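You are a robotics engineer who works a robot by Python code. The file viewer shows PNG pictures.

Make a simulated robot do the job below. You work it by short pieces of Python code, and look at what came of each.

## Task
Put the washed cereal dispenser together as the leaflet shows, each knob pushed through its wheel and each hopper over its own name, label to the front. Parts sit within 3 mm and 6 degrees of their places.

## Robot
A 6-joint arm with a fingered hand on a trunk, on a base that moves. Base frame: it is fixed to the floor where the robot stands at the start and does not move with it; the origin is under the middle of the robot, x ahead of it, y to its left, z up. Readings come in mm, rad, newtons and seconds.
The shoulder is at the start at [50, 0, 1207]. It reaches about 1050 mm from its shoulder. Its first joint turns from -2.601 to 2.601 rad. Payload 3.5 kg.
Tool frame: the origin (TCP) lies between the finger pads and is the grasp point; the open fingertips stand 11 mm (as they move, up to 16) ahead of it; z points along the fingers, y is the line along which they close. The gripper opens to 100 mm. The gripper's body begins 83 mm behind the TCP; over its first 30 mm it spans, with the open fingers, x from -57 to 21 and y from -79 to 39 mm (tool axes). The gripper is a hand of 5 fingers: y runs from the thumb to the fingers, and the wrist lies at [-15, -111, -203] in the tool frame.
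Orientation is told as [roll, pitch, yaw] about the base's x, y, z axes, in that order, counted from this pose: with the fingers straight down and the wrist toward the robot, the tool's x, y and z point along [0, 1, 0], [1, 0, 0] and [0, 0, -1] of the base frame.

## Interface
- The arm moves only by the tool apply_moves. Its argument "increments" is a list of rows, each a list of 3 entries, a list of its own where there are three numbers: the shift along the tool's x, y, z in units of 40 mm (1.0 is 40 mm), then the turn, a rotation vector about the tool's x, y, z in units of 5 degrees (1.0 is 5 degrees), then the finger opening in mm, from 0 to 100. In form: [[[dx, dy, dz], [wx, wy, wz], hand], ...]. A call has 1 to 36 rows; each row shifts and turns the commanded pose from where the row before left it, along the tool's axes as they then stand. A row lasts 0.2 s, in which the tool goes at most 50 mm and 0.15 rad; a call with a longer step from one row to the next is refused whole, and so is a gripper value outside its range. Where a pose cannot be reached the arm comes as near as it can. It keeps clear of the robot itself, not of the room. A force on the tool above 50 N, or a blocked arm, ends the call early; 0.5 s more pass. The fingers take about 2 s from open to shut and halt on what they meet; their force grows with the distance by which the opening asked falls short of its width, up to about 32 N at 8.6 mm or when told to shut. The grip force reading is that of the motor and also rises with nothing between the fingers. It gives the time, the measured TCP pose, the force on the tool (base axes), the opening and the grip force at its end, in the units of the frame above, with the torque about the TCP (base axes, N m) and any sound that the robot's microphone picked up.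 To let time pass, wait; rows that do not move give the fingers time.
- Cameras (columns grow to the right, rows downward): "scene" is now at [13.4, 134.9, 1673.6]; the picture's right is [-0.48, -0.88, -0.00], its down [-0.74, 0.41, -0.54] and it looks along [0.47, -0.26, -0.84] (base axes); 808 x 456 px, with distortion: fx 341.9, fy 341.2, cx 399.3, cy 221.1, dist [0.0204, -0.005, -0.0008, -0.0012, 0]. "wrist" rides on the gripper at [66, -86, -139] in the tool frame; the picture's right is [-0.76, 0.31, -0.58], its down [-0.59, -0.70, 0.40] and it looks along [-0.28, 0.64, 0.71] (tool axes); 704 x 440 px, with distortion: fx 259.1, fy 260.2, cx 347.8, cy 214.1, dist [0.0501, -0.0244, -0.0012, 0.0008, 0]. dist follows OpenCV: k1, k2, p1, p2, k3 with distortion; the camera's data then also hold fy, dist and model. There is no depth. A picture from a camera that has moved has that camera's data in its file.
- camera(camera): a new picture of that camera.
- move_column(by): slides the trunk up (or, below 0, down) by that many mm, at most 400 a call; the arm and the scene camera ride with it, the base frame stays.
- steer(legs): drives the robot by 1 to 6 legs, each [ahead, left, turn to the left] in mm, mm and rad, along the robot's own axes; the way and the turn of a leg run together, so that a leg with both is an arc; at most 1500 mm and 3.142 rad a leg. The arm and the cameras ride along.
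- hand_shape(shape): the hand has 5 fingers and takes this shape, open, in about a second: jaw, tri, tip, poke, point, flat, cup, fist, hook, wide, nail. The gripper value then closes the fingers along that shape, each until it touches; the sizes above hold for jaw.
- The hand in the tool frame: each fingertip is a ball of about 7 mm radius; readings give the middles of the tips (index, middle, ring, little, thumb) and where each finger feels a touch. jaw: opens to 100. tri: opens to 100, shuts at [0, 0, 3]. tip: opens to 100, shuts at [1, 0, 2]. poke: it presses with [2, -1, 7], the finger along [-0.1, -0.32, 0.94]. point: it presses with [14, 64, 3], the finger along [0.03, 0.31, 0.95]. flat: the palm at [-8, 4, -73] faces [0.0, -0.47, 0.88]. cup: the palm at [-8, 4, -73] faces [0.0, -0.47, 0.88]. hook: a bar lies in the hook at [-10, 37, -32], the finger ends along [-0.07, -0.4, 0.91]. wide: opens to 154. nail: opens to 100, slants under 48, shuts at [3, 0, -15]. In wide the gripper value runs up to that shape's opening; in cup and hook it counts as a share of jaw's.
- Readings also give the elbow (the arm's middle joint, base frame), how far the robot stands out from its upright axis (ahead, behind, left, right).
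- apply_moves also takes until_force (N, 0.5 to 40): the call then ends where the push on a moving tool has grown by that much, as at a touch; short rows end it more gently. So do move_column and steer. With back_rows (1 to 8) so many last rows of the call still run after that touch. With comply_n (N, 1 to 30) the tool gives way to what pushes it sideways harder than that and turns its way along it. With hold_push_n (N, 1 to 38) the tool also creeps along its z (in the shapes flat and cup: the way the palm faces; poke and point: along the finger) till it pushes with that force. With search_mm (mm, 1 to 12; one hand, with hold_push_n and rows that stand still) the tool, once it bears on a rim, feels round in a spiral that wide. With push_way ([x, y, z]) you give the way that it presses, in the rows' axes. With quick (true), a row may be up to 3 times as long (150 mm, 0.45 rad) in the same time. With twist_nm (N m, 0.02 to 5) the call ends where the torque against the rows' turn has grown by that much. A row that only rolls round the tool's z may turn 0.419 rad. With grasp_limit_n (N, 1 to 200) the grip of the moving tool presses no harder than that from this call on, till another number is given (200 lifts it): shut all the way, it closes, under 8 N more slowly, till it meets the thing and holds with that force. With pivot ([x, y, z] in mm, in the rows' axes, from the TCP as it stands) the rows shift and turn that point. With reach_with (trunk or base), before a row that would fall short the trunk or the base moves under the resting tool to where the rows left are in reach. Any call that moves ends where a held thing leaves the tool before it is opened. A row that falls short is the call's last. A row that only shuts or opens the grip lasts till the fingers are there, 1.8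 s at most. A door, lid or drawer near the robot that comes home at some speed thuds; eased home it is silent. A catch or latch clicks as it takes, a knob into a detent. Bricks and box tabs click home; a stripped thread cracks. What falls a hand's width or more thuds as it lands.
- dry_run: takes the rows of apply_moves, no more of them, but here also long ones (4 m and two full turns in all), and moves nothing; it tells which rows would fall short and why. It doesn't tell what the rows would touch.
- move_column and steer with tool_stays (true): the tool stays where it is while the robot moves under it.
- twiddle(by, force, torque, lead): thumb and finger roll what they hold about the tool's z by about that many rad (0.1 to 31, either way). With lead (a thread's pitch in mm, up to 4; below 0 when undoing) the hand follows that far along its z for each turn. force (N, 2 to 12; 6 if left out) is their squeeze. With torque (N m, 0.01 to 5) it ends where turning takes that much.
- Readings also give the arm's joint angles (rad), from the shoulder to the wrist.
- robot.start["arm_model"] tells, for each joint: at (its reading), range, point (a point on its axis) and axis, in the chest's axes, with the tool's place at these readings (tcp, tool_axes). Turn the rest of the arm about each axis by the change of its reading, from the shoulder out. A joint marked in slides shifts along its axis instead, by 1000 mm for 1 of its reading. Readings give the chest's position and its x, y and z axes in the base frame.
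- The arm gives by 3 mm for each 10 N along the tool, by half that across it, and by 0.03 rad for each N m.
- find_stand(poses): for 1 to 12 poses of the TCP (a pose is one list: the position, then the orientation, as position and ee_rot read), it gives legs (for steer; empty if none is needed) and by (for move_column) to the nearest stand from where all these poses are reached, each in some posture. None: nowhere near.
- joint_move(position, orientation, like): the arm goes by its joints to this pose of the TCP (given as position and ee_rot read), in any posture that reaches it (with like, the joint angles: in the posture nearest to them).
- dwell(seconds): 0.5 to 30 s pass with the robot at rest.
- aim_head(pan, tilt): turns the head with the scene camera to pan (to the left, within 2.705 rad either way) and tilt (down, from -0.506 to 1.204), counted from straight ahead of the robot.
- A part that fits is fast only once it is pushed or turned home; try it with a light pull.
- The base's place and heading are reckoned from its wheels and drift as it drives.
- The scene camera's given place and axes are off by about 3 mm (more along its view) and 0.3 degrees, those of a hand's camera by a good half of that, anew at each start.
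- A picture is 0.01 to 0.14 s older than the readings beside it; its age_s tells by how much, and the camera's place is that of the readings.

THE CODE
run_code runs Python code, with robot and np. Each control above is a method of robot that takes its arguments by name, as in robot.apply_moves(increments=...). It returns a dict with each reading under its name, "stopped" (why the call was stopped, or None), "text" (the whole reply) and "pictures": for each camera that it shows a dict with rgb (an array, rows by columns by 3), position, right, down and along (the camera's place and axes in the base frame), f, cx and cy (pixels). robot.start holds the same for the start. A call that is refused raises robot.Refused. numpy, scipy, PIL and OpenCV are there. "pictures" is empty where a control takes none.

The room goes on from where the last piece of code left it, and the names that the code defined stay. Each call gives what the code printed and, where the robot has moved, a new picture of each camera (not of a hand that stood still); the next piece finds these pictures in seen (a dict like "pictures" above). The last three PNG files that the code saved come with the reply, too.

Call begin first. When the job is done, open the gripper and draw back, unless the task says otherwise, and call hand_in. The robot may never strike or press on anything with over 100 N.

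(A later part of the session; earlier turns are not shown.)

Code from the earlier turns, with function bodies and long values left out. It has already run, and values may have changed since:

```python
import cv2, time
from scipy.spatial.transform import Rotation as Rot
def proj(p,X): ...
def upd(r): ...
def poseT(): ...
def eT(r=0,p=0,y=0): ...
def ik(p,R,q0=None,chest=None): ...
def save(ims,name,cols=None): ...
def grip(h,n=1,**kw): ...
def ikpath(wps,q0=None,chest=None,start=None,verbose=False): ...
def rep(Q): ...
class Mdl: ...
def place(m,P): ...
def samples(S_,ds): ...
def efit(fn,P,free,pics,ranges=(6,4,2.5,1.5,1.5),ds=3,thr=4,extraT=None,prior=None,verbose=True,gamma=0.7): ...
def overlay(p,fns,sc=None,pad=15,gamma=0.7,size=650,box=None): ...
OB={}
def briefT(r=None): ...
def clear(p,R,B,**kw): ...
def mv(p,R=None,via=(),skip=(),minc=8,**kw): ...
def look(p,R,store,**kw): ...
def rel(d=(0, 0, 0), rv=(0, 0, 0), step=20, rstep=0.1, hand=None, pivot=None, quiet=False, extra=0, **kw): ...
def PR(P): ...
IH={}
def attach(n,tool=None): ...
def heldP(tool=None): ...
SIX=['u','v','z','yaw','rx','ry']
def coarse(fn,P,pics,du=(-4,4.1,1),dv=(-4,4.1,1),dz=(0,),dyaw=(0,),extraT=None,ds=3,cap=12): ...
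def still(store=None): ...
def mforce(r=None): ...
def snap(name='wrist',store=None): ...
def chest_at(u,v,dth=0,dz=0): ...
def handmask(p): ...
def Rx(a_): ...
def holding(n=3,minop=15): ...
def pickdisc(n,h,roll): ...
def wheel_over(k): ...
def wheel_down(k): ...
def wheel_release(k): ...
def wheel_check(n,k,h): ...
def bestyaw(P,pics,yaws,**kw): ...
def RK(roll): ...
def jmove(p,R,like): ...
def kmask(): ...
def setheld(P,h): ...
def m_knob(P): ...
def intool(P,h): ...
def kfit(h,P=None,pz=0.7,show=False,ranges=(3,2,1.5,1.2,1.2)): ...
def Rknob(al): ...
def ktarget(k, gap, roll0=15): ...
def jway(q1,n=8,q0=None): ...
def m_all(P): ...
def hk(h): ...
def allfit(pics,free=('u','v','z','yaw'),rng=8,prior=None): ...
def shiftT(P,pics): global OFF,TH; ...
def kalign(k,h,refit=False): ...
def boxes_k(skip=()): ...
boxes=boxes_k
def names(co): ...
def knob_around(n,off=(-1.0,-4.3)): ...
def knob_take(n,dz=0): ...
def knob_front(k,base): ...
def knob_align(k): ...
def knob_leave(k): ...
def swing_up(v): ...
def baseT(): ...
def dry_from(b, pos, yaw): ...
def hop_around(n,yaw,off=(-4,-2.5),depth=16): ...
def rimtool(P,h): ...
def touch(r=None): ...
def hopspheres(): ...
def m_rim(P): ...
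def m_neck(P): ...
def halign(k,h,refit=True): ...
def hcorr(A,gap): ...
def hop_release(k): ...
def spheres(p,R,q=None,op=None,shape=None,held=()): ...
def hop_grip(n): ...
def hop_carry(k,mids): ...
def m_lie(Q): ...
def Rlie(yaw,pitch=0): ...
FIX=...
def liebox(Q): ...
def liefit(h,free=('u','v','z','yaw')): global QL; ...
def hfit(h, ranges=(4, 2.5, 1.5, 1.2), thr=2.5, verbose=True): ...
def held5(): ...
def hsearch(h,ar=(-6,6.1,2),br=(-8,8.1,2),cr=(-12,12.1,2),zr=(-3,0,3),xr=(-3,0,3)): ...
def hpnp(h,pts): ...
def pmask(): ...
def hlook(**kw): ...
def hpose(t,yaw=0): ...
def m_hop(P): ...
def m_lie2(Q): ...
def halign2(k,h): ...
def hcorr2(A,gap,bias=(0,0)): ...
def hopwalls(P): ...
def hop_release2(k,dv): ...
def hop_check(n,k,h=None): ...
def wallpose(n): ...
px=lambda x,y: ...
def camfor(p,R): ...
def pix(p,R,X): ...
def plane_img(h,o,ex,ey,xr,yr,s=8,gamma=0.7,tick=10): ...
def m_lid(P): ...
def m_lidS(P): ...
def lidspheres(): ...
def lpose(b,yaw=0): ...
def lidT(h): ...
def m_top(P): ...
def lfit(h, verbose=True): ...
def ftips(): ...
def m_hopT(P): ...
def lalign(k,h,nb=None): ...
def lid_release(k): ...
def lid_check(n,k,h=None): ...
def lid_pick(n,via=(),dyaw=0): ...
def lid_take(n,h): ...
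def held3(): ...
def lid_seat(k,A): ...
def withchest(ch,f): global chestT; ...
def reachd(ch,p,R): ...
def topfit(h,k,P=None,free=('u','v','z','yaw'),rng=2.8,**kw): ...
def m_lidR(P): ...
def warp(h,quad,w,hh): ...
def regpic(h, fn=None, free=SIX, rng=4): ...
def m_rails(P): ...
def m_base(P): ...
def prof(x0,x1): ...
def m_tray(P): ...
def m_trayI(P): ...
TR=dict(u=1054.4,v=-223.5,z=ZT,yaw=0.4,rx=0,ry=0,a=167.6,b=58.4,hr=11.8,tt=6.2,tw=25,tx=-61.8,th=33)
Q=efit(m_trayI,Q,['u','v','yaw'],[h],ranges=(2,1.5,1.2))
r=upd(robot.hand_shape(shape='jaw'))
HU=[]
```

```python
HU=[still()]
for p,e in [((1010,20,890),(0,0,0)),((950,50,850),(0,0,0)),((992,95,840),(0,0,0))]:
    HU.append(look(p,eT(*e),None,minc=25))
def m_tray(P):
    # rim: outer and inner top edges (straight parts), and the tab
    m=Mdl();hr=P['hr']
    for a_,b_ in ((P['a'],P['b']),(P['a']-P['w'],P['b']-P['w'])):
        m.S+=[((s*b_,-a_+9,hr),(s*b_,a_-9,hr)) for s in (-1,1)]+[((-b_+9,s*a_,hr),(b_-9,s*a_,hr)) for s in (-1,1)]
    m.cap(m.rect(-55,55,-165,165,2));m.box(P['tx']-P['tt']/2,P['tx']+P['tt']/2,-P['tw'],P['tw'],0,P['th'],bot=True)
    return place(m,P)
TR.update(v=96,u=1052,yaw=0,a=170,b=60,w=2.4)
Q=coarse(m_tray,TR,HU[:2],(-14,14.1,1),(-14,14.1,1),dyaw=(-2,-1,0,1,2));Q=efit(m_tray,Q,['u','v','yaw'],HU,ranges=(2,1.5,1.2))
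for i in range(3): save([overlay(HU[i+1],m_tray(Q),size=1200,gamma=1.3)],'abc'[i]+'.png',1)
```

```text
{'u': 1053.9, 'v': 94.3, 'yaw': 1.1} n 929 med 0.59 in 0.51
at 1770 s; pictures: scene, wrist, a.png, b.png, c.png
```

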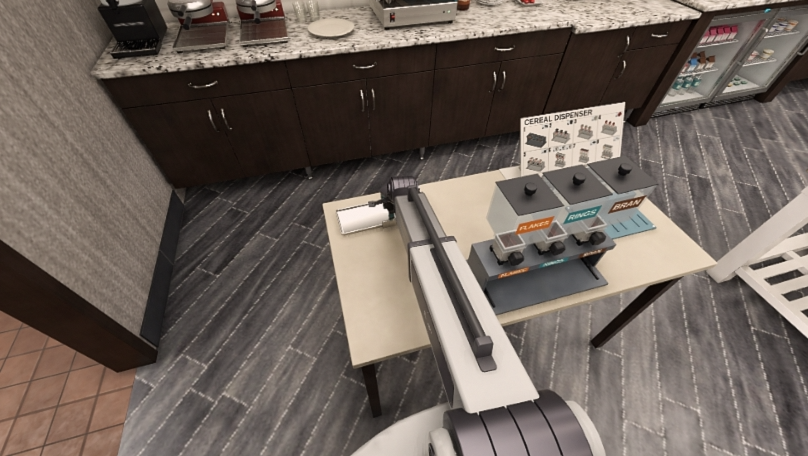

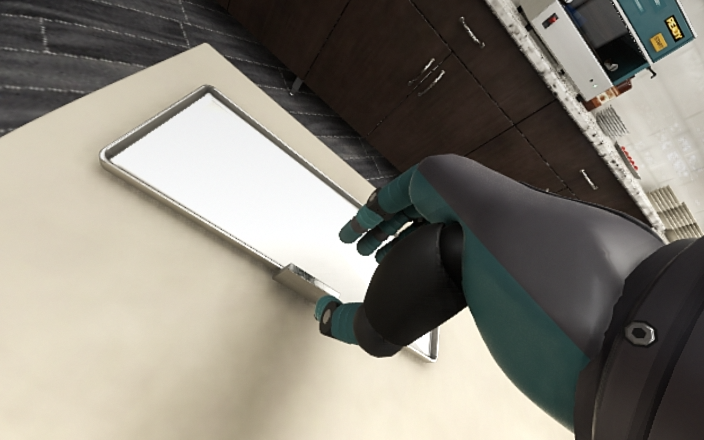

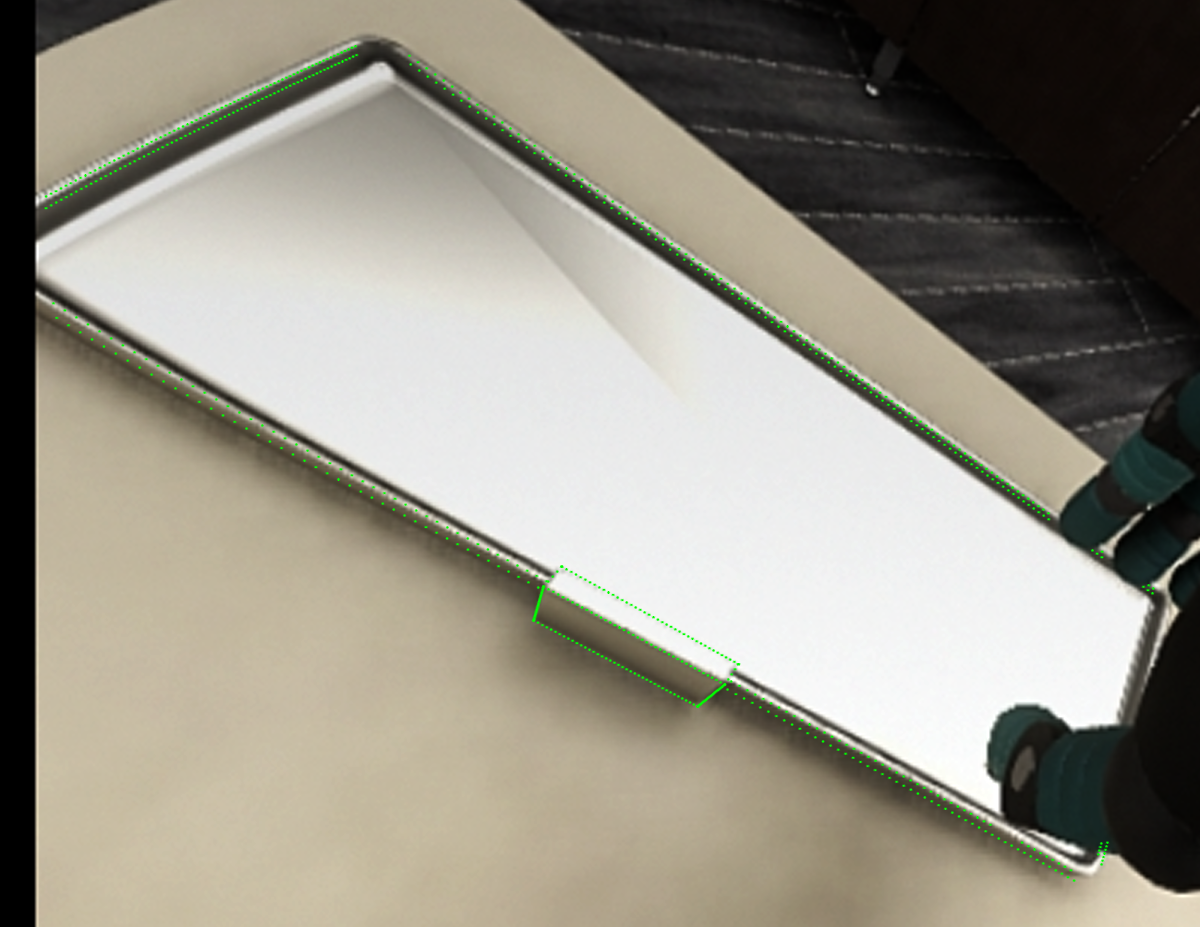

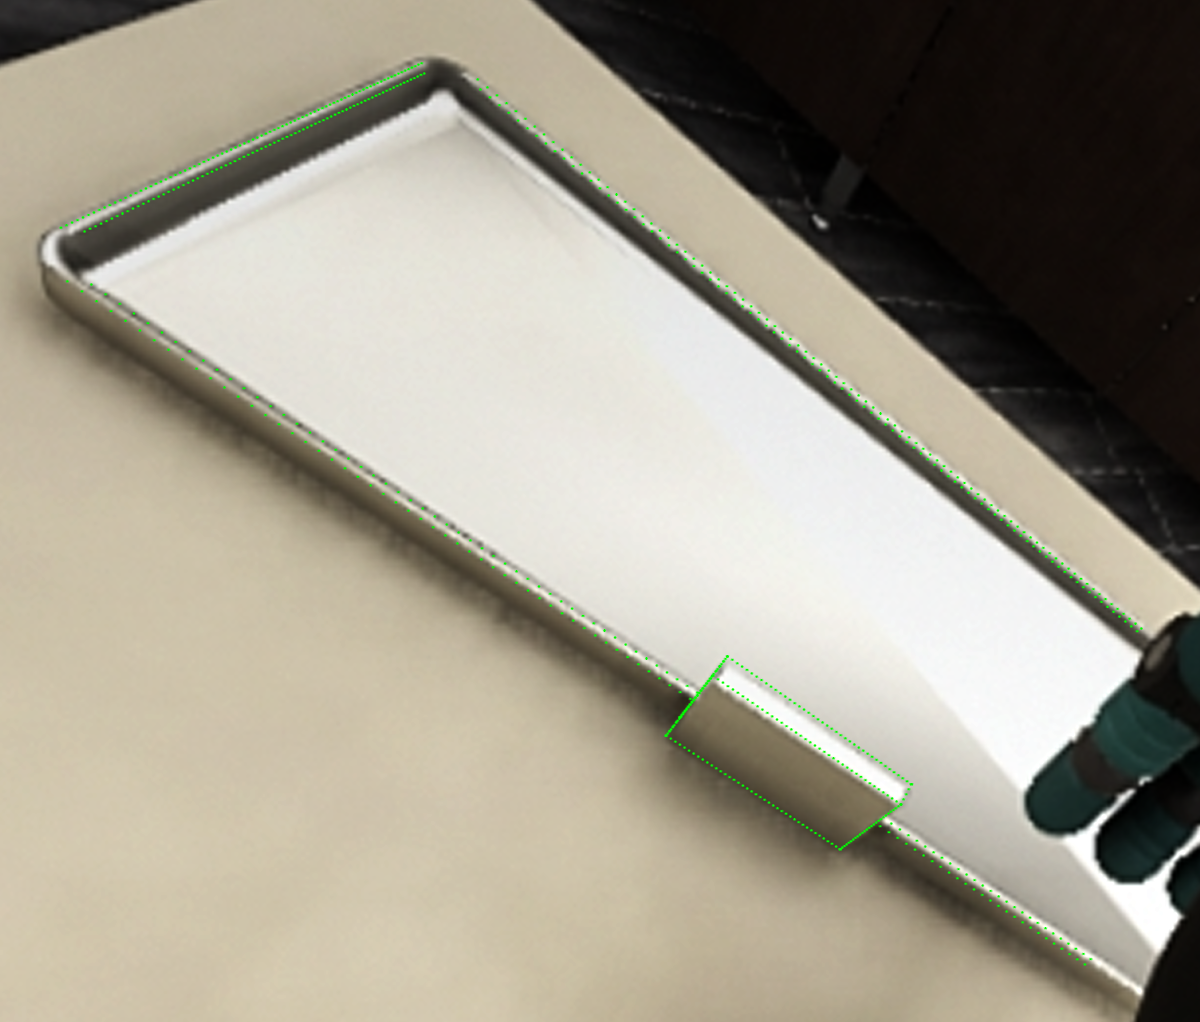

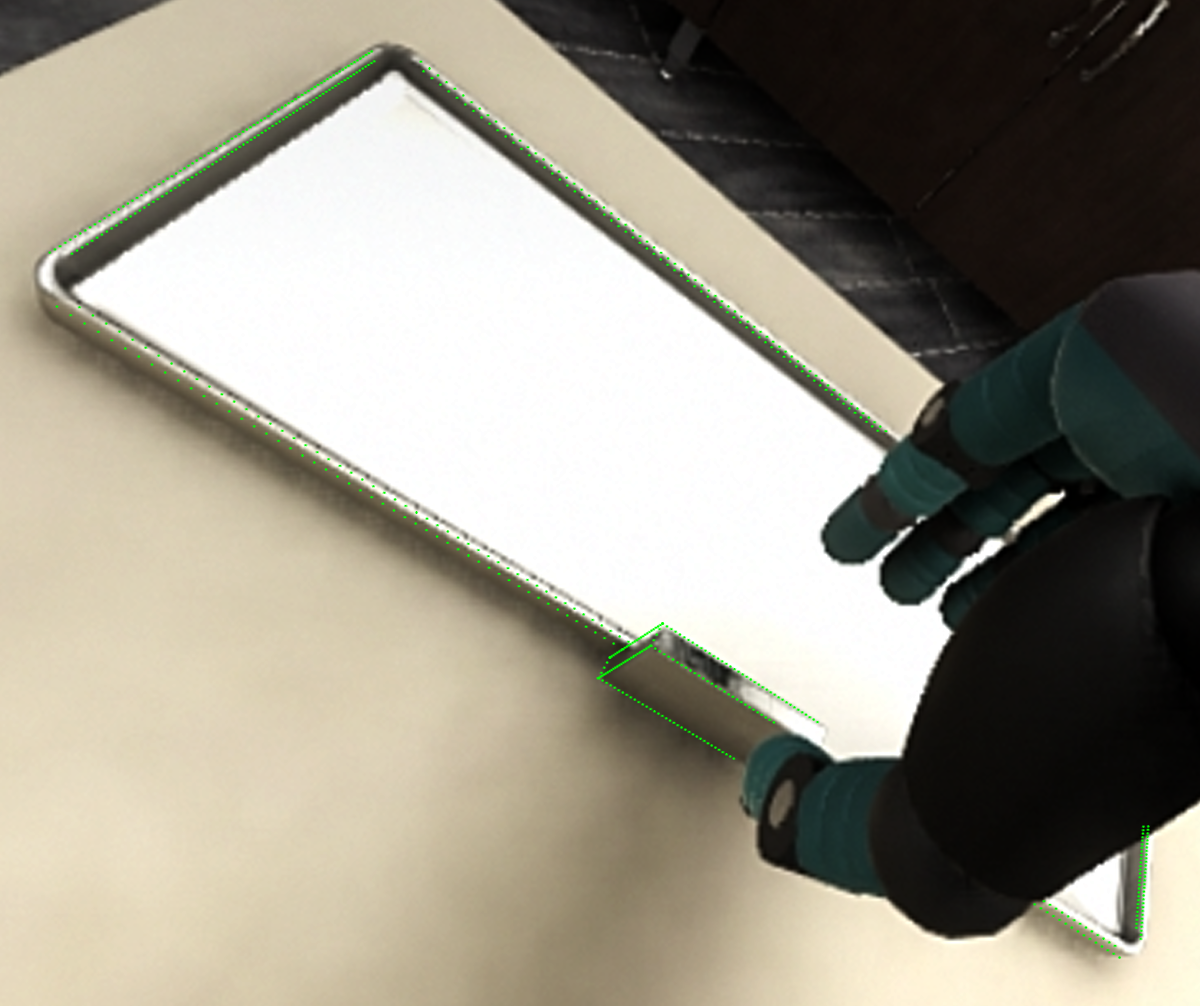

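```python
Q.update(u=Q['u']+1.3,v=Q['v']+0.6,tx=-63,hr=12,th=32.5)
Q=efit(m_tray,Q,['u','v','yaw','tx','th','hr','a','b','w','tt'],HU,ranges=(1.2,1.0,1.0),prior=dict(a=0.5,b=0.5,w=0.3,tt=0.5,hr=0.5))
TR=Q;OB['tray']=(m_tray,Q)
save([overlay(HU[2],m_tray(Q),size=1200,gamma=1.3)],'a.png',1);save([overlay(HU[3],m_tray(Q),size=1200,gamma=1.3)],'b.png',1)
```

```text
{'u': 1054.8, 'v': 94.3, 'yaw': 1.3, 'tx': -63.0, 'th': 31.6, 'hr': 13.4, 'a': 170.3, 'b': 59.7, 'w': 2.7, 'tt': 5.6} n 969 med 0.28 in 0.71
at 1770 s; pictures: a.png, b.png
```

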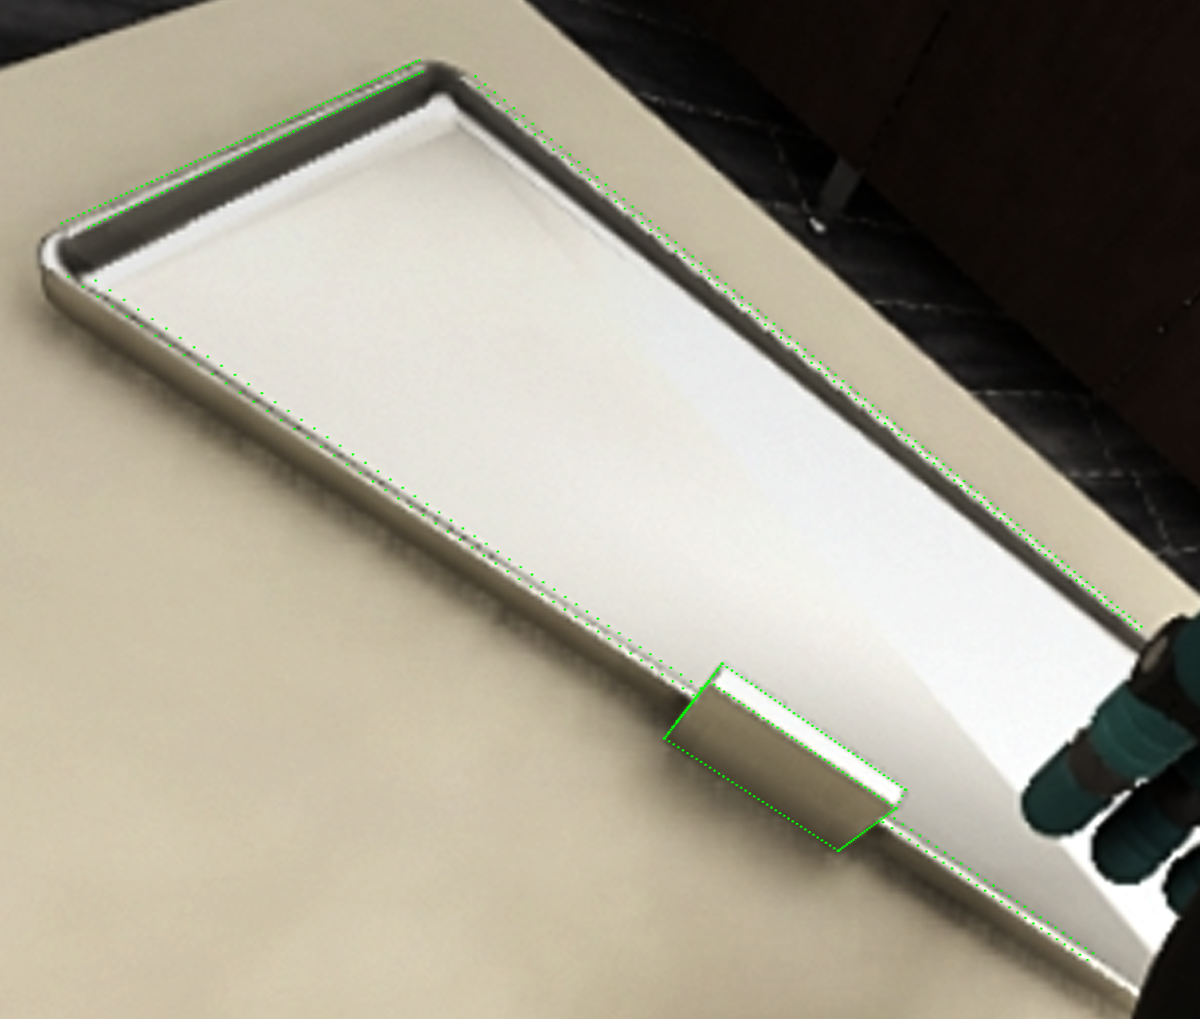

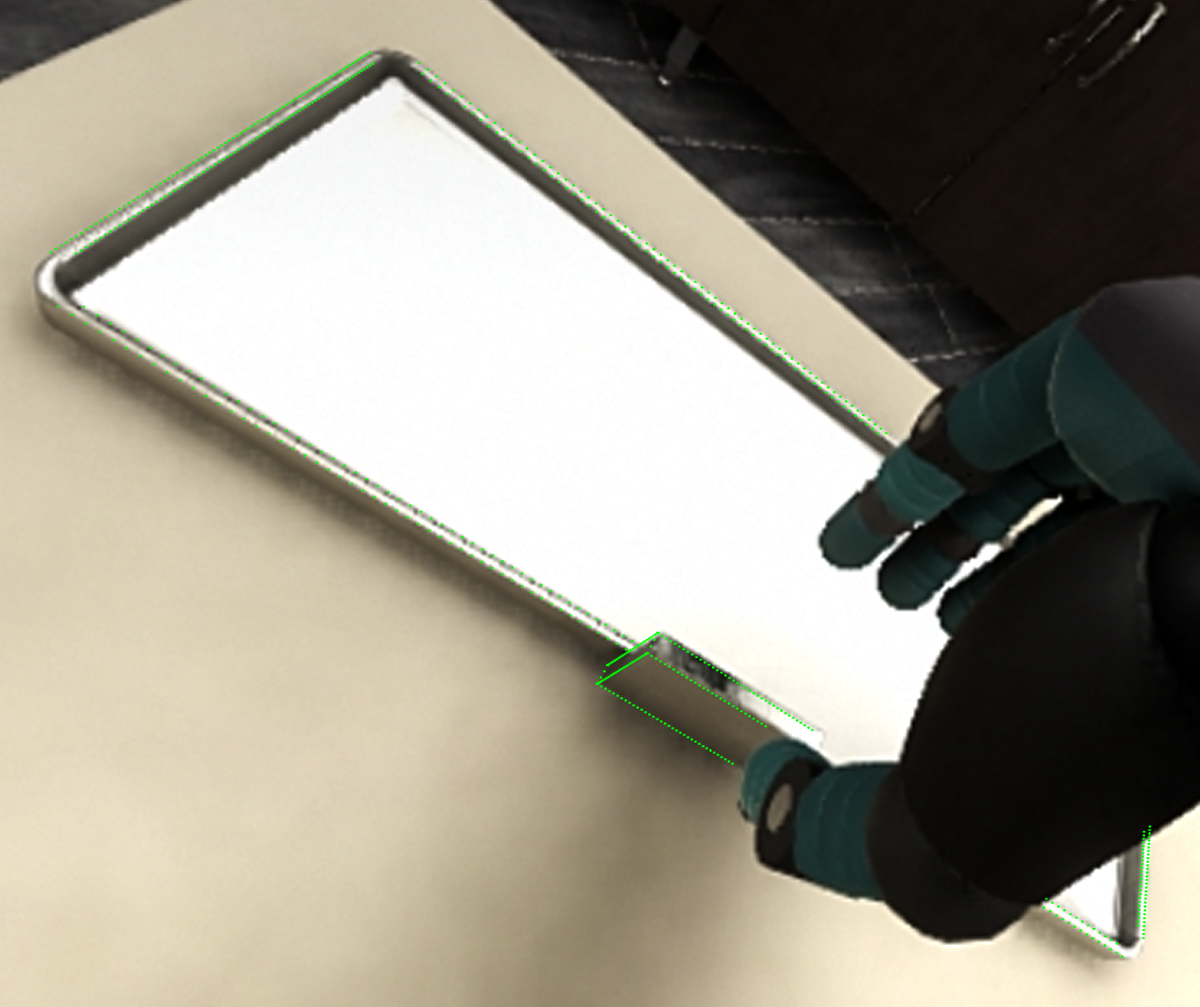

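```python
upd(robot.hand_shape(shape='tri'));grip(34,4)
RG=eT(0,-15,0)
for u_,z_ in ((597.3,795.5),(597.3,815),(600,800),(560,815),(505,820)):
    print(u_,z_,[clear(np.array([u_,-293.5,z_]),RG,[b for b in boxes() if b[0] not in('table','standbase')],op=o) for o in (6,30)])
for base,dz in (((-150,60),0),((-150,60),-150),((-200,0),-150),((-170,-50),-150),((-130,100),-100)):
    ch=chest_at(*base,dz=dz);st=(np.array([690,115,795.]),RG);q0=ik(st[0],RG,None,ch)
    Q_=ikpath([((600,115,815),RG),((505,115,820),RG),((505,-293.5,820),RG),((597,-293.5,815),RG),((597,-293.5,795),RG),((540,-293.5,860),RG)],q0=q0,chest=ch,start=st);print(base,dz);rep(Q_)
```

```text
597.3 795.5 [(13.1, 'standtop', [8.0, 28.0, -72.0]), (13.1, 'standtop', [8.0, 34.0, -56.0])]
597.3 815 [(9.8, 'standtop', [8.0, 30.0, -56.0]), (6.3, 'standtop', [8.0, 34.0, -56.0])]
600 800 [(10.3, 'standtop', [8.0, 28.0, -72.0]), (8.0, 'standtop', [8.0, 34.0, -56.0])]
560 815 [(46.9, 'standtop', [8.0, 28.0, -40.0]), (39.7, 'standtop', [8.0, 35.0, -40.0])]
505 820 [(100.6, 'standtop', [8.0, 28.0, -40.0]), (93.5, 'standtop', [8.0, 35.0, -40.0])]
(-150, 60) 0
end [ 0.66  1.28  0.    0.15  0.86 -0.69 -1.18] min [-0.09  1.11  0.    0.01 -0.33 -0.69 -1.31] max [ 0.69  1.28  0.    0.22  0.95 -0.2   0.37] ok True
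(-150, 60) -150
end [ 0.66  1.52  0.    0.13  0.69 -0.86 -0.94] min [-0.09  1.42  0.   -0.03 -0.14 -0.86 -1.04] max [ 0.69  1.52  0.    0.18  0.75 -0.51  0.18] ok False
(-200, 0) -150
end [ 0.53  1.52  0.    0.13  0.6  -0.78 -0.8 ] min [-0.2   1.43  0.    0.02 -0.3  -0.78 -0.89] max [ 0.56  1.52  0.    0.19  0.67 -0.52  0.38] ok True
(-170, -50) -150
end [ 0.48  1.52  0.    0.08  0.56 -0.75 -0.74] min [-0.31  1.42  0.   -0.01 -0.45 -0.75 -0.85] max [ 0.51  1.52  0.    0.16  0.64 -0.51  0.57] ok False
(-130, 100) -100
end [ 0.73  1.44  0.    0.14  0.78 -0.85 -1.08] min [ 0.    1.3   0.   -0.04  0.   -0.85 -1.19] max [ 0.77  1.44  0.    0.19  0.84 -0.39 -0.  ] ok False
at 1773 s; pictures: scene, wrist
```

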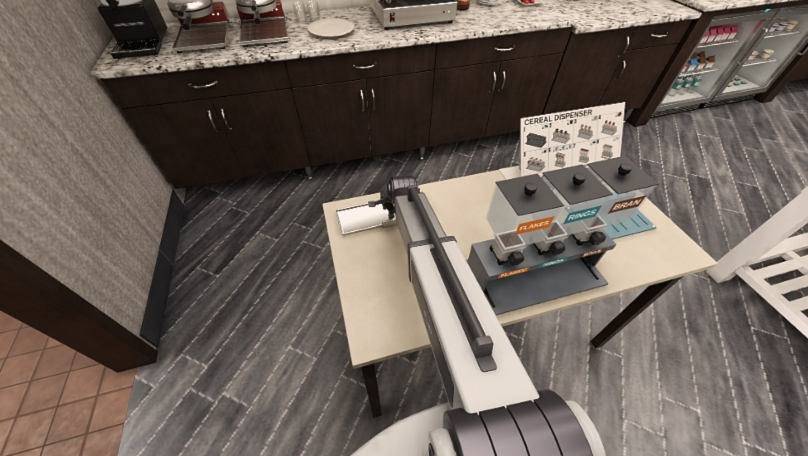

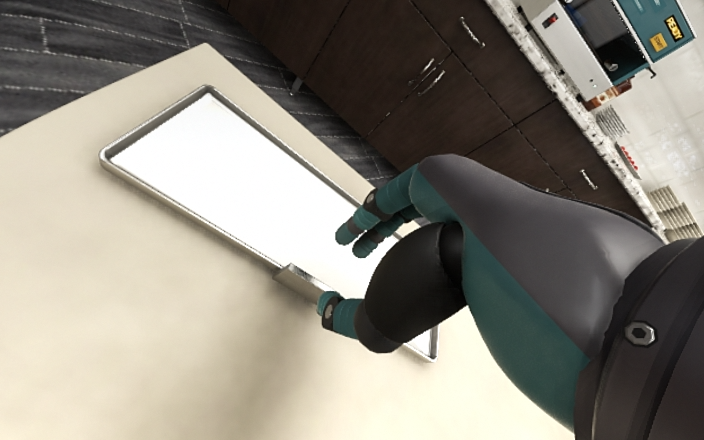

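```python
upd(robot.aim_head(pan=2.7,tilt=0.9));hb1=snap('scene');upd(robot.aim_head(pan=-2.7,tilt=0.9));hb2=snap('scene');upd(robot.aim_head(pan=-0.3,tilt=0.85))
ims=[plane_img(x,(0,0,0),(0,-1,0),(1,0,0),(-1000,1000),(-1300,300),s=0.4,gamma=0.8,tick=200) for x in (hb1,hb2)];save(ims,'b.png',2)
RG=eT(0,-16,TR['yaw']);grip(26,3)
t,R=PR(TR);tab=t+R@np.array([TR['tx'],0,0])
mv(tab+np.array([-1,0,56]),RG,quiet=True,minc=5);h=still();briefT()
Q=coarse(m_tray,TR,[h],(-3,3.1,0.6),(-3,3.1,0.6));Q=efit(m_tray,Q,['u','v','z','yaw'],[h],ranges=(1.5,1.2,1.0),prior=dict(z=0.5));OB['tray']=(m_tray,Q)
save([overlay(h,m_tray(Q),size=1100,gamma=1.3)],'a.png',1)
```

```text
T [991.   91.7 815.9] rpy [ -0.1 -15.9   1.3] F [ 0.8 -0.   0.2] Tq [-0.03 -0.01 -0.01] op 25.4 gf 0.0 q [ 0.13  1.2   0.    0.15  0.34 -0.3  -0.4 ] 
    mean force: [0.04, -0.3, -0.14]
{'u': 1052.8, 'v': 93.5, 'z': 757.6, 'yaw': 1.3} n 192 med 0.18 in 0.76
at 1786 s; pictures: scene, wrist, b.png, a.png
```

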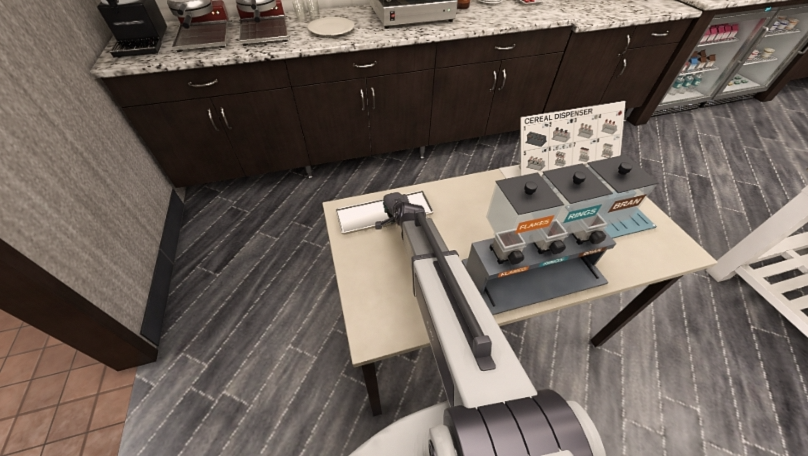

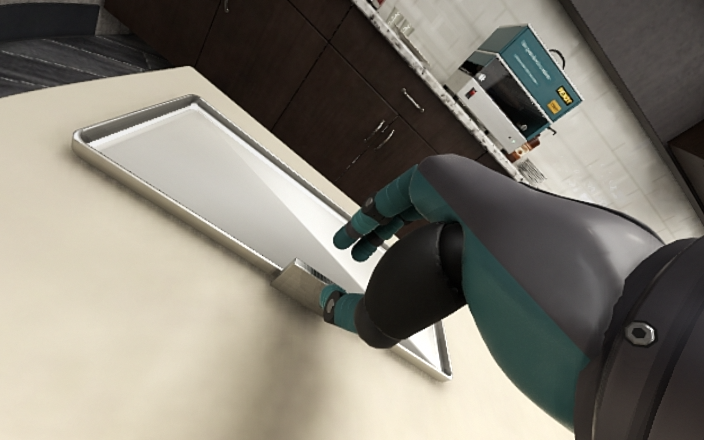

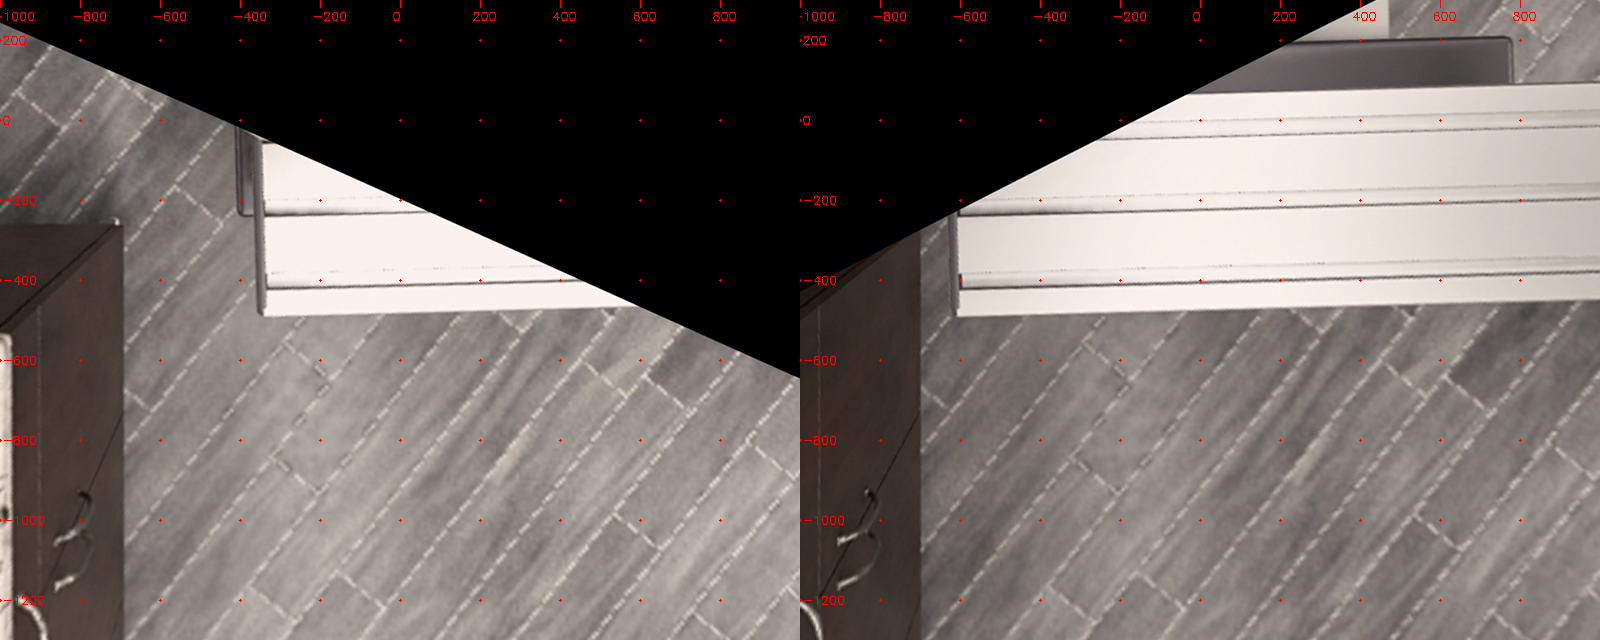

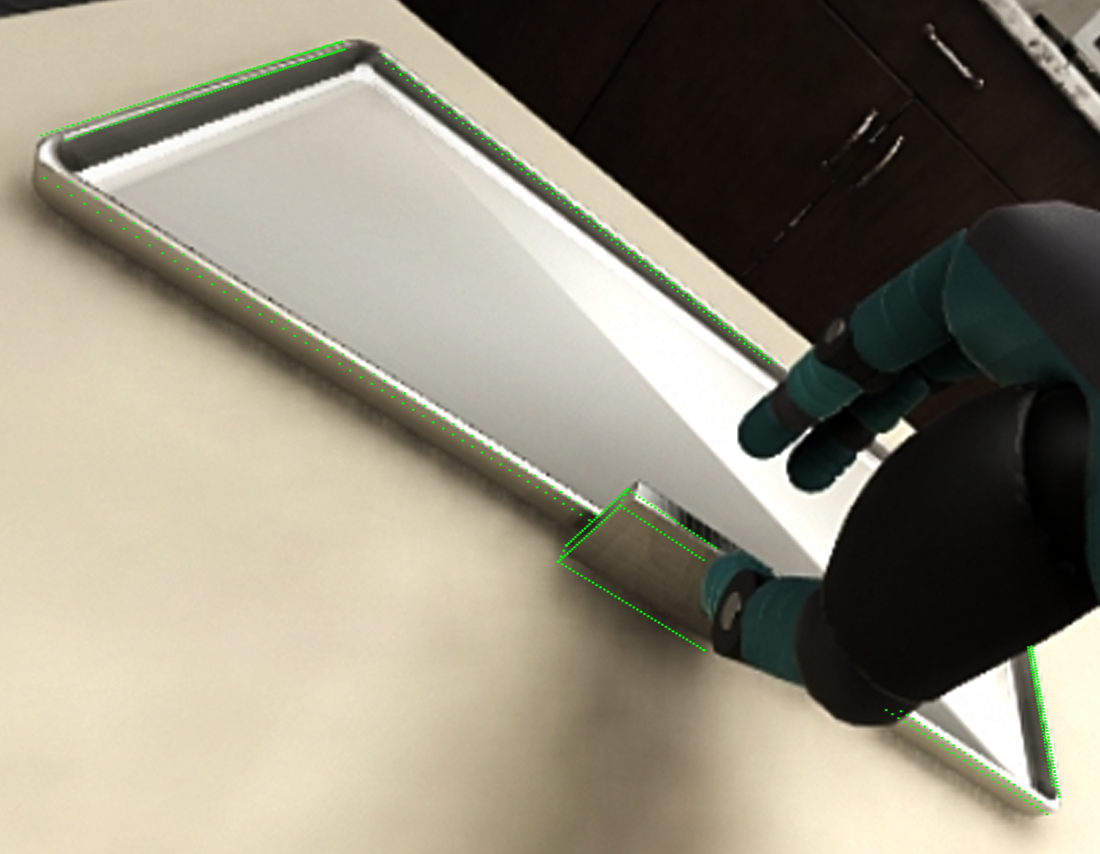

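```python
def m_trayS(P):
    m=Mdl();hr=P['hr'];a_,b_,w=P['a'],P['b'],P['w']
    m.S+=[((-b_,-a_+9,hr),(-b_,a_-9,hr)),((b_-w,-a_+9,hr),(b_-w,a_-9,hr))]+[((-b_+9,s*(a_-w),hr),(b_-9,s*(a_-w),hr)) for s in (-1,1)]
    x0,x1,tw,th=P['tx']-P['tt']/2,P['tx']+P['tt']/2,P['tw'],P['th']
    m.S+=[((x0,-tw,th),(x0,tw,th)),((x1,-tw,th),(x1,tw,th)),((x0,-tw,0),(x0,tw,0)),((x0,tw,th),(x1,tw,th))]
    m.cap(m.rect(-55,55,-165,165,2));m.cap([(x0+1,-tw+.5,1),(x0+1,tw-.5,1),(x0+1,tw-.5,th-1),(x0+1,-tw+.5,th-1)])
    return place(m,P)
TR.update(a=170.2,b=60,tt=6,th=32,hr=13)
TR=efit(m_trayS,TR,['u','v','yaw','hr','a','b','w','th'],HU,ranges=(1.5,1.2,1.0),prior=dict(a=0.5,b=0.3,w=0.3,hr=0.5,th=0.5))
Q=coarse(m_trayS,TR,[h],(-3,3.1,0.5),(-3,3.1,0.5));Q=efit(m_trayS,Q,['u','v','z','yaw'],[h],ranges=(1.5,1.2,1.0),prior=dict(z=0.5));OB['tray']=(m_trayS,Q)
save([overlay(h,m_trayS(Q),size=1100,gamma=1.3)],'a.png',1)
```

```text
{'u': 1055.0, 'v': 94.4, 'yaw': 1.4, 'hr': 13.3, 'a': 170.4, 'b': 59.6, 'w': 2.9, 'th': 31.2} n 534 med 0.3 in 0.69
{'u': 1055.0, 'v': 93.3, 'z': 758.3, 'yaw': 1.3} n 109 med 0.09 in 0.96
at 1786 s; pictures: a.png
```

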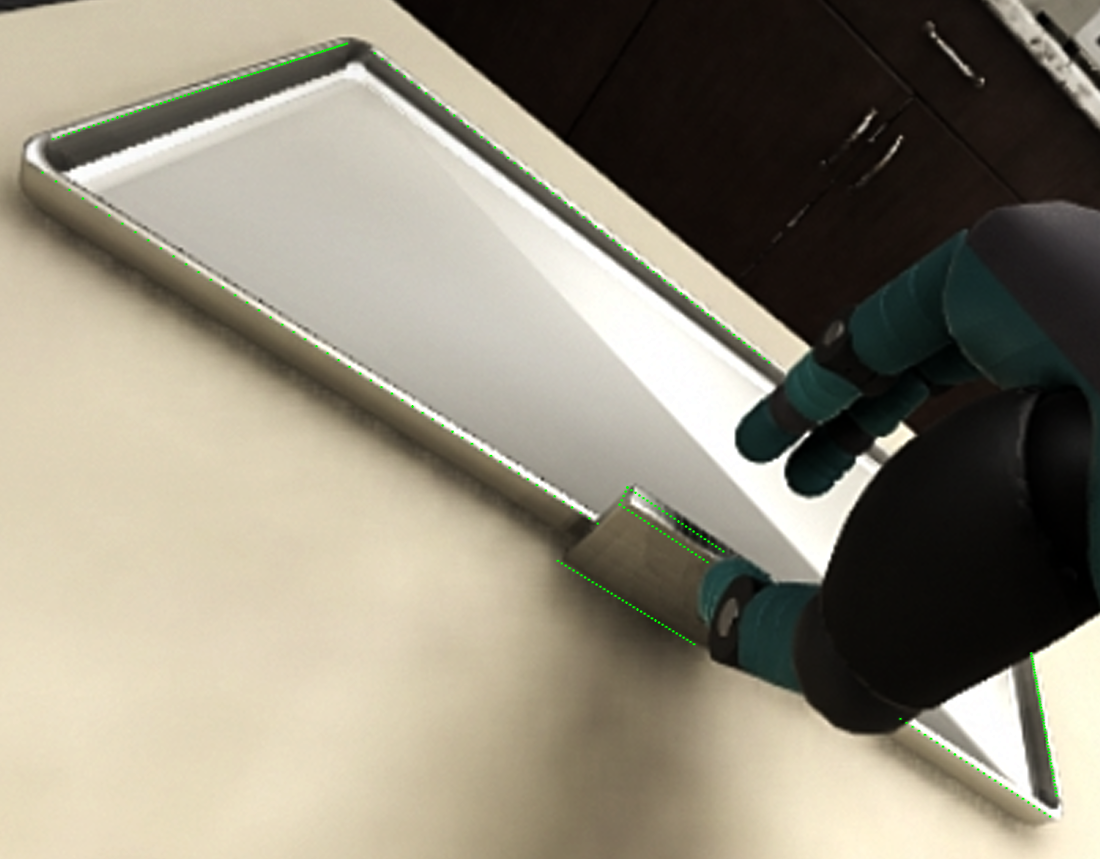

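```python
t,R=PR(Q);tab=t+R@np.array([Q['tx'],0,0]);tcp=tab+np.array([-0.8,0,23.3])
tp,tR=h['tool'];d=tcp-tp
rel((d[0],d[1],0),quiet=True);r=rel((0,0,d[2]),step=8,until_force=3,quiet=True);print(r['stopped'])
h0=still();print(h0['tool'][0].round(1),touch(),mforce().round(1))
r=grip(0,8,grasp_limit_n=200);briefT();print(ftips())
attach('tray',h0['tool'])
def tfit(h,ranges=(4,2.5,1.5,1.2,1.0),verbose=True):
    P=efit(m_trayS,heldP(h['tool']),list(SIX),[h],ranges=ranges,verbose=verbose);tp,tR=h['tool'];t,R=PR(P);IH.update(t=tR.T@(t-tp),R=tR.T@R)
    if verbose: print('  tab top in tool',(IH['t']+IH['R']@np.array([P['tx'],0,32])).round(1))
    return P
h=still();Pq=tfit(h);save([overlay(h,m_trayS(Pq),size=1100,gamma=1.3)],'a.png',1)
```

```text
None
[989.9  92.2 779.6] no touch [-0.2  0.3  0. ]
T [991.2  92.5 779.7] rpy [ -0.2 -15.5   1.2] F [0.4 1.4 0.9] Tq [-0.    0.14  0.04] op 2.3 gf 32.3 q [ 0.13  1.15  0.    0.16  0.39 -0.25 -0.46] 
    mean force: [0.32, 0.12, 0.53]
    touch: [[6.2, 7.7, -11.8], [-8.6, 3.7, 4.5], -, -, [0.4, -3.1, 3.4]]
fingertips: [[5.6, 9.1, 3.6], [-8.8, 7.9, 2.8], [-23.3, -18.2, -54.3], [-32.5, -16.8, -61.5], [-0.4, -7.4, 2.4]]
{'u': 1053.8, 'v': 89.8, 'z': 757.2, 'yaw': 2.8, 'rx': 2.0, 'ry': 0.9} n 79 med 0.26 in 0.76
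  tab top in tool [-6.2  3.3 -9.5]
at 1792 s; pictures: scene, wrist, a.png
```

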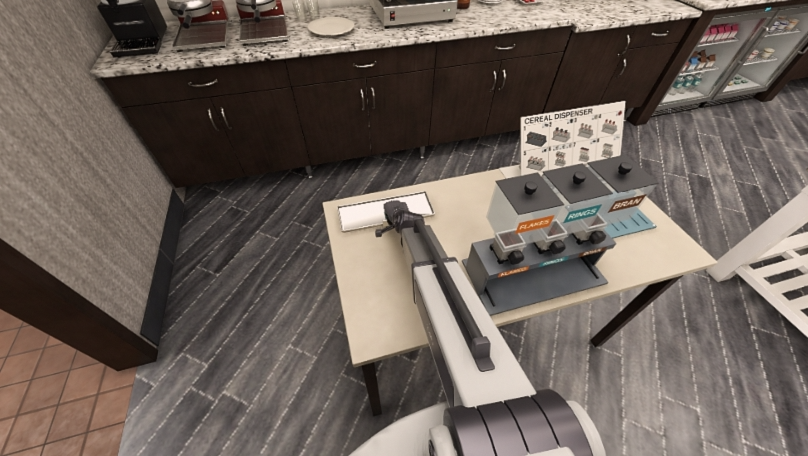

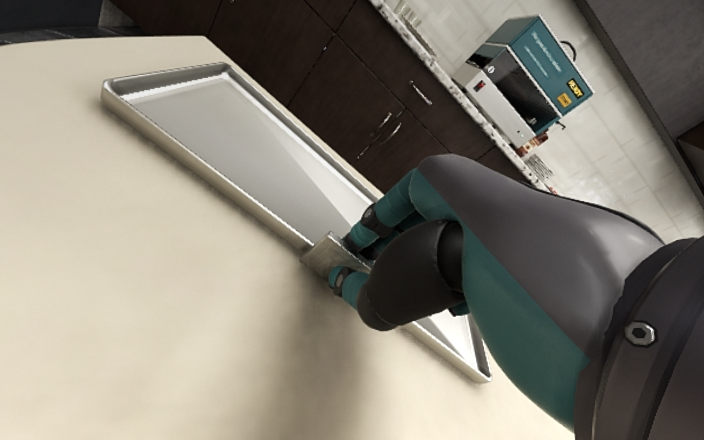

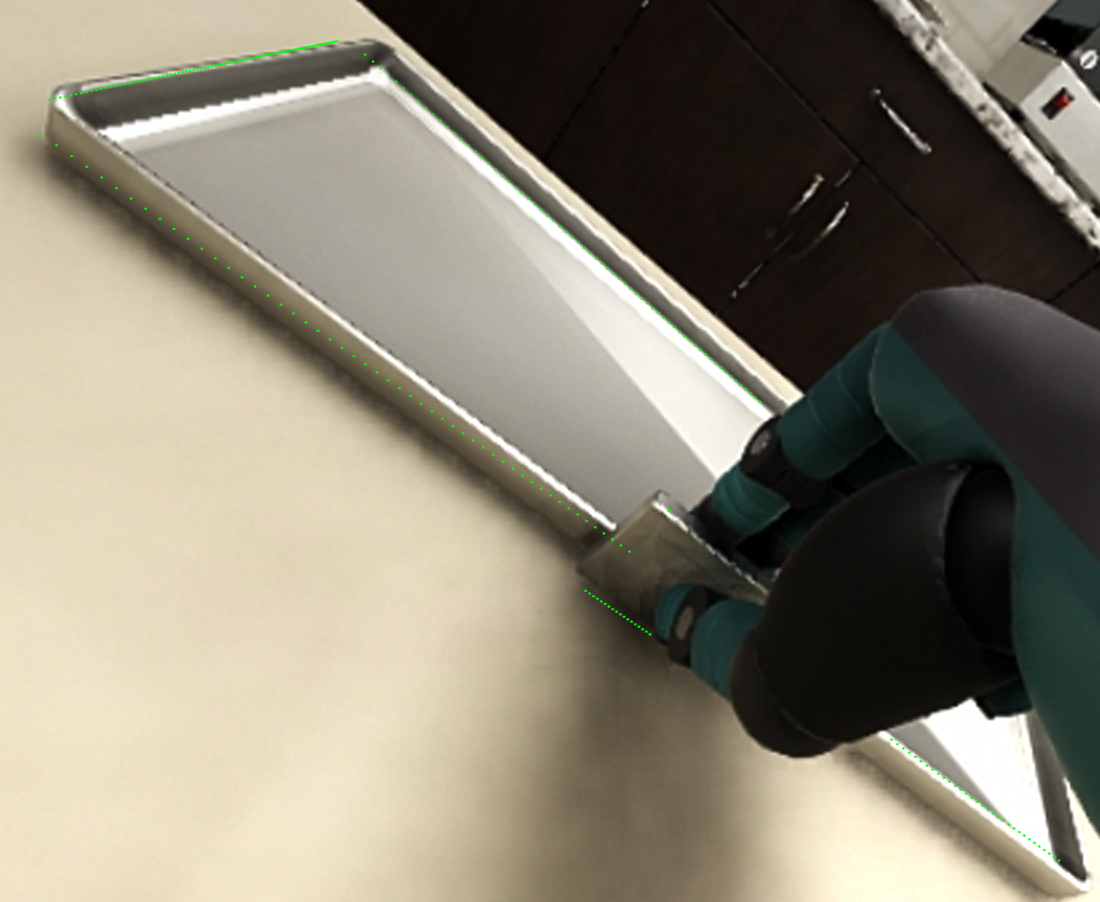

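```python
def tpol(P):
    # expected brightness step for each model edge: a direction (model frame) that points to the brighter side
    return np.array([(1,0,1),(1,0,1),(0,-1,1),(0,1,1),(1,0,1),(0,0,0),(0,0,0),(0,0,0)],float)
def tsearch(h,pr=np.arange(-10,10.1,1.5),rr=np.arange(-3,3.1,1),yr=np.arange(-5,5.1,1),dz=(-2,0,2),du=(-1.5,0,1.5)):
    P=heldP(h['tool']);S0,_=m_trayS(dict(P,u=0,v=0,z=0,yaw=0,rx=0,ry=0));S0=S0[:5];si,tt=samples(S0,5);X0=S0[si,0]+(S0[si,1]-S0[si,0])*tt[:,None];N0=tpol(P)[si];D0=S0[si,1]-S0[si,0];D0/=np.linalg.norm(D0,axis=1,keepdims=True)
    t,R=PR(P);g=cv2.GaussianBlur(h['rgb'].astype('f4').mean(2),(0,0),0.9);gx=cv2.Sobel(g,cv2.CV_32F,1,0,ksize=3)/8;gy=cv2.Sobel(g,cv2.CV_32F,0,1,ksize=3)/8;m=handmask(h);c=np.array([P['tx'],0,20.]);best=(-1e9,)
    X=X0@R.T+t;uv=proj(h,X);tg=proj(h,X+D0@R.T)-uv;nn=np.c_[-tg[:,1],tg[:,0]];nn/=np.linalg.norm(nn,axis=1,keepdims=True);nn*=np.sign(((proj(h,X+N0@R.T*0.5)-uv)*nn).sum(1))[:,None]
    for a_ in rr:
     for b_ in pr:
      for c_ in yr:
        Rq=Rot.from_rotvec(np.radians([a_,b_,c_])).as_matrix();Xr=(X0-c)@Rq.T+c
        for z_ in dz:
         for u_ in du:
          uv=proj(h,(Xr+np.array([u_,0,z_]))@R.T+t);ij=np.clip(uv.round().astype(int),0,[703,439]);gg=gx[ij[:,1],ij[:,0]]*nn[:,0]+gy[ij[:,1],ij[:,0]]*nn[:,1]
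          sc=(np.sign(gg)*np.sqrt(np.minimum(np.abs(gg),25))*(m[ij[:,1],ij[:,0]]>0)).sum()
          if sc>best[0]: best=(sc,Rq,np.array([u_,0,z_]),(a_,b_,c_))
    print('search',round(best[0]),best[3],best[2]);Rn=R@best[1];tn=t+R@(c+best[2])-Rn@c;tp,tR=h['tool'];IH.update(t=tR.T@(tn-tp),R=tR.T@Rn)
    return tfit(h,ranges=(2,1.5,1.2,1.0))
t,R=PR(Q);tp,tR=h0['tool'];IH.update(t=tR.T@(t-tp),R=tR.T@R)
Pq=tsearch(h);save([overlay(h,m_trayS(Pq),size=1100,gamma=1.3)],'a.png',1)
```

```text
search 316 (np.float64(0.0), np.float64(-2.5), np.float64(-3.0)) [-1.5  0.   0. ]
{'u': 1055.5, 'v': 90.2, 'z': 760.5, 'yaw': -1.7, 'rx': 0.0, 'ry': -2.0} n 90 med 0.14 in 0.97
  tab top in tool [ 0.3  3.6 -9.6]
at 1792 s; pictures: a.png
```

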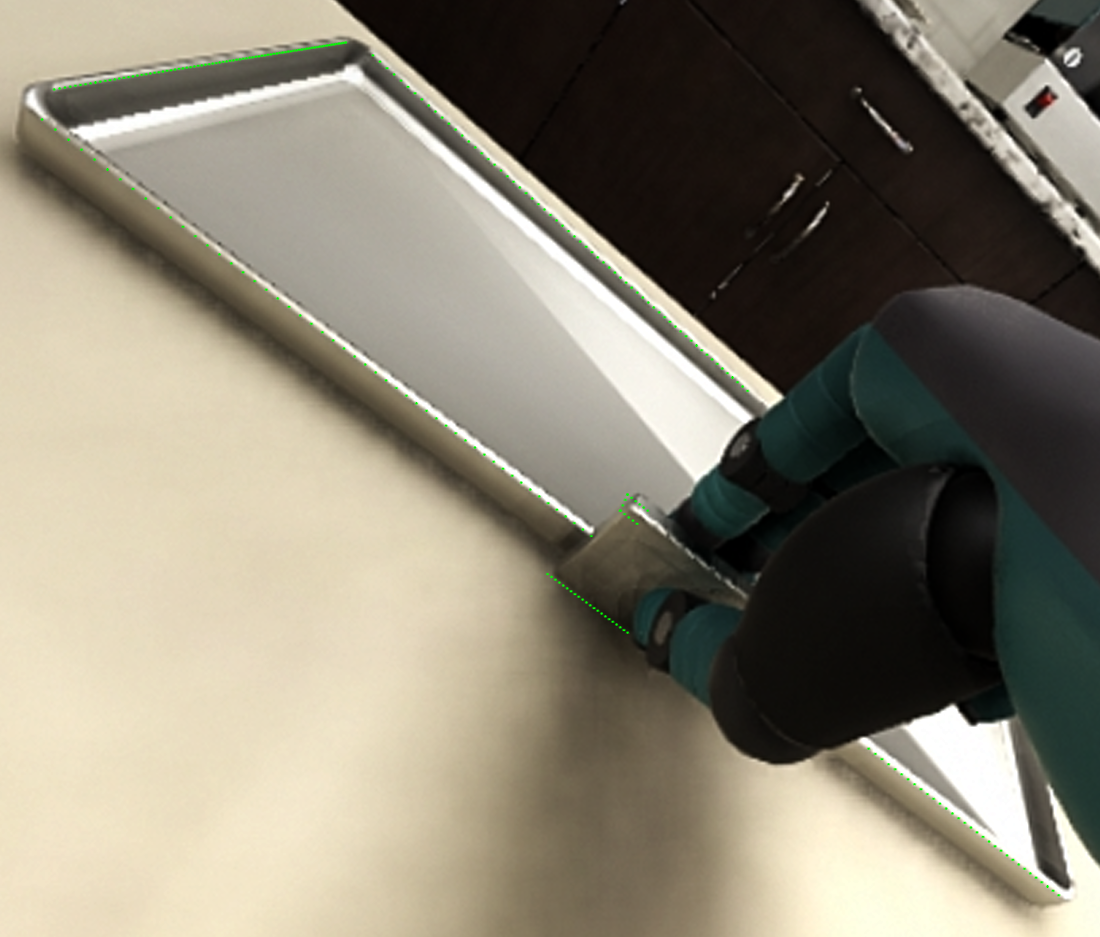

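```python
r=rel((0,0,18),step=4,extra=3);h=still();Pq=tsearch(h,pr=np.arange(-8,8.1,1),rr=np.arange(-3,3.1,1),yr=np.arange(-3,3.1,1),dz=(-1.5,0,1.5),du=(0,))
for i in range(3):
    r=upd(robot.dwell(seconds=2.0));h=snap();Pq=tfit(h,ranges=(2,1.5,1.2,1.0));print(r['opening'],r['gripper_force'],touch(),mforce().round(2))
save([overlay(h,m_trayS(Pq),size=1100,gamma=1.3)],'a.png',1)
```

```text
T [992.4  92.9 798.1] rpy [ -0.2 -15.9   1.2] F [-0.6  0.5 -3.2] Tq [ 0.03  0.19 -0.01] op 2.3 gf 31.7 q [ 0.13  1.18  0.    0.16  0.35 -0.27 -0.42] 
    mean force: [0.02, 0.1, -2.97]
    touch: [[6.7, 8.2, -11.7], [-8.4, 3.9, 5.1], -, -, [0.2, -2.5, 2.1]]
search 267 (np.float64(1.0), np.float64(0.0), np.float64(-1.0)) [ 0.   0.  -1.5]
{'u': 1057.1, 'v': 88.9, 'z': 779.5, 'yaw': -3.0, 'rx': 0.7, 'ry': -2.4} n 93 med 0.15 in 0.98
  tab top in tool [ 0.3  3.7 -9.2]
{'u': 1054.4, 'v': 86.1, 'z': 782.2, 'yaw': -1.9, 'rx': 1.0, 'ry': -2.1} n 90 med 0.33 in 0.67
  tab top in tool [ -3.9   1.9 -12.8]
1.9 32.1 touch: [[6.9, 8.1, -11.3], [-8.9, 3.5, 4.0], -, -, [-1.2, -3.1, 2.5]] [-0.18  0.01 -2.93]
{'u': 1052.9, 'v': 87.3, 'z': 782.9, 'yaw': -1.2, 'rx': 0.1, 'ry': -1.5} n 90 med 0.27 in 0.84
  tab top in tool [ -2.9   1.2 -14.5]
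2.0 31.5 touch: [[6.3, 7.3, -11.9], [-10.2, 4.3, 4.2], -, -, [-1.1, -2.6, 2.6]] [ 0.1  -0.23 -2.93]
{'u': 1053.1, 'v': 87.4, 'z': 782.7, 'yaw': -1.2, 'rx': 0.2, 'ry': -1.5} n 91 med 0.3 in 0.84
  tab top in tool [ -2.9   1.3 -14.1]
2.0 31.8 touch: [[6.8, 7.4, -11.4], [-9.8, 4.0, 3.8], -, -, [-0.8, -3.3, 2.9]] [ 0.06 -0.04 -2.94]
at 1801 s; pictures: scene, wrist, a.png
```

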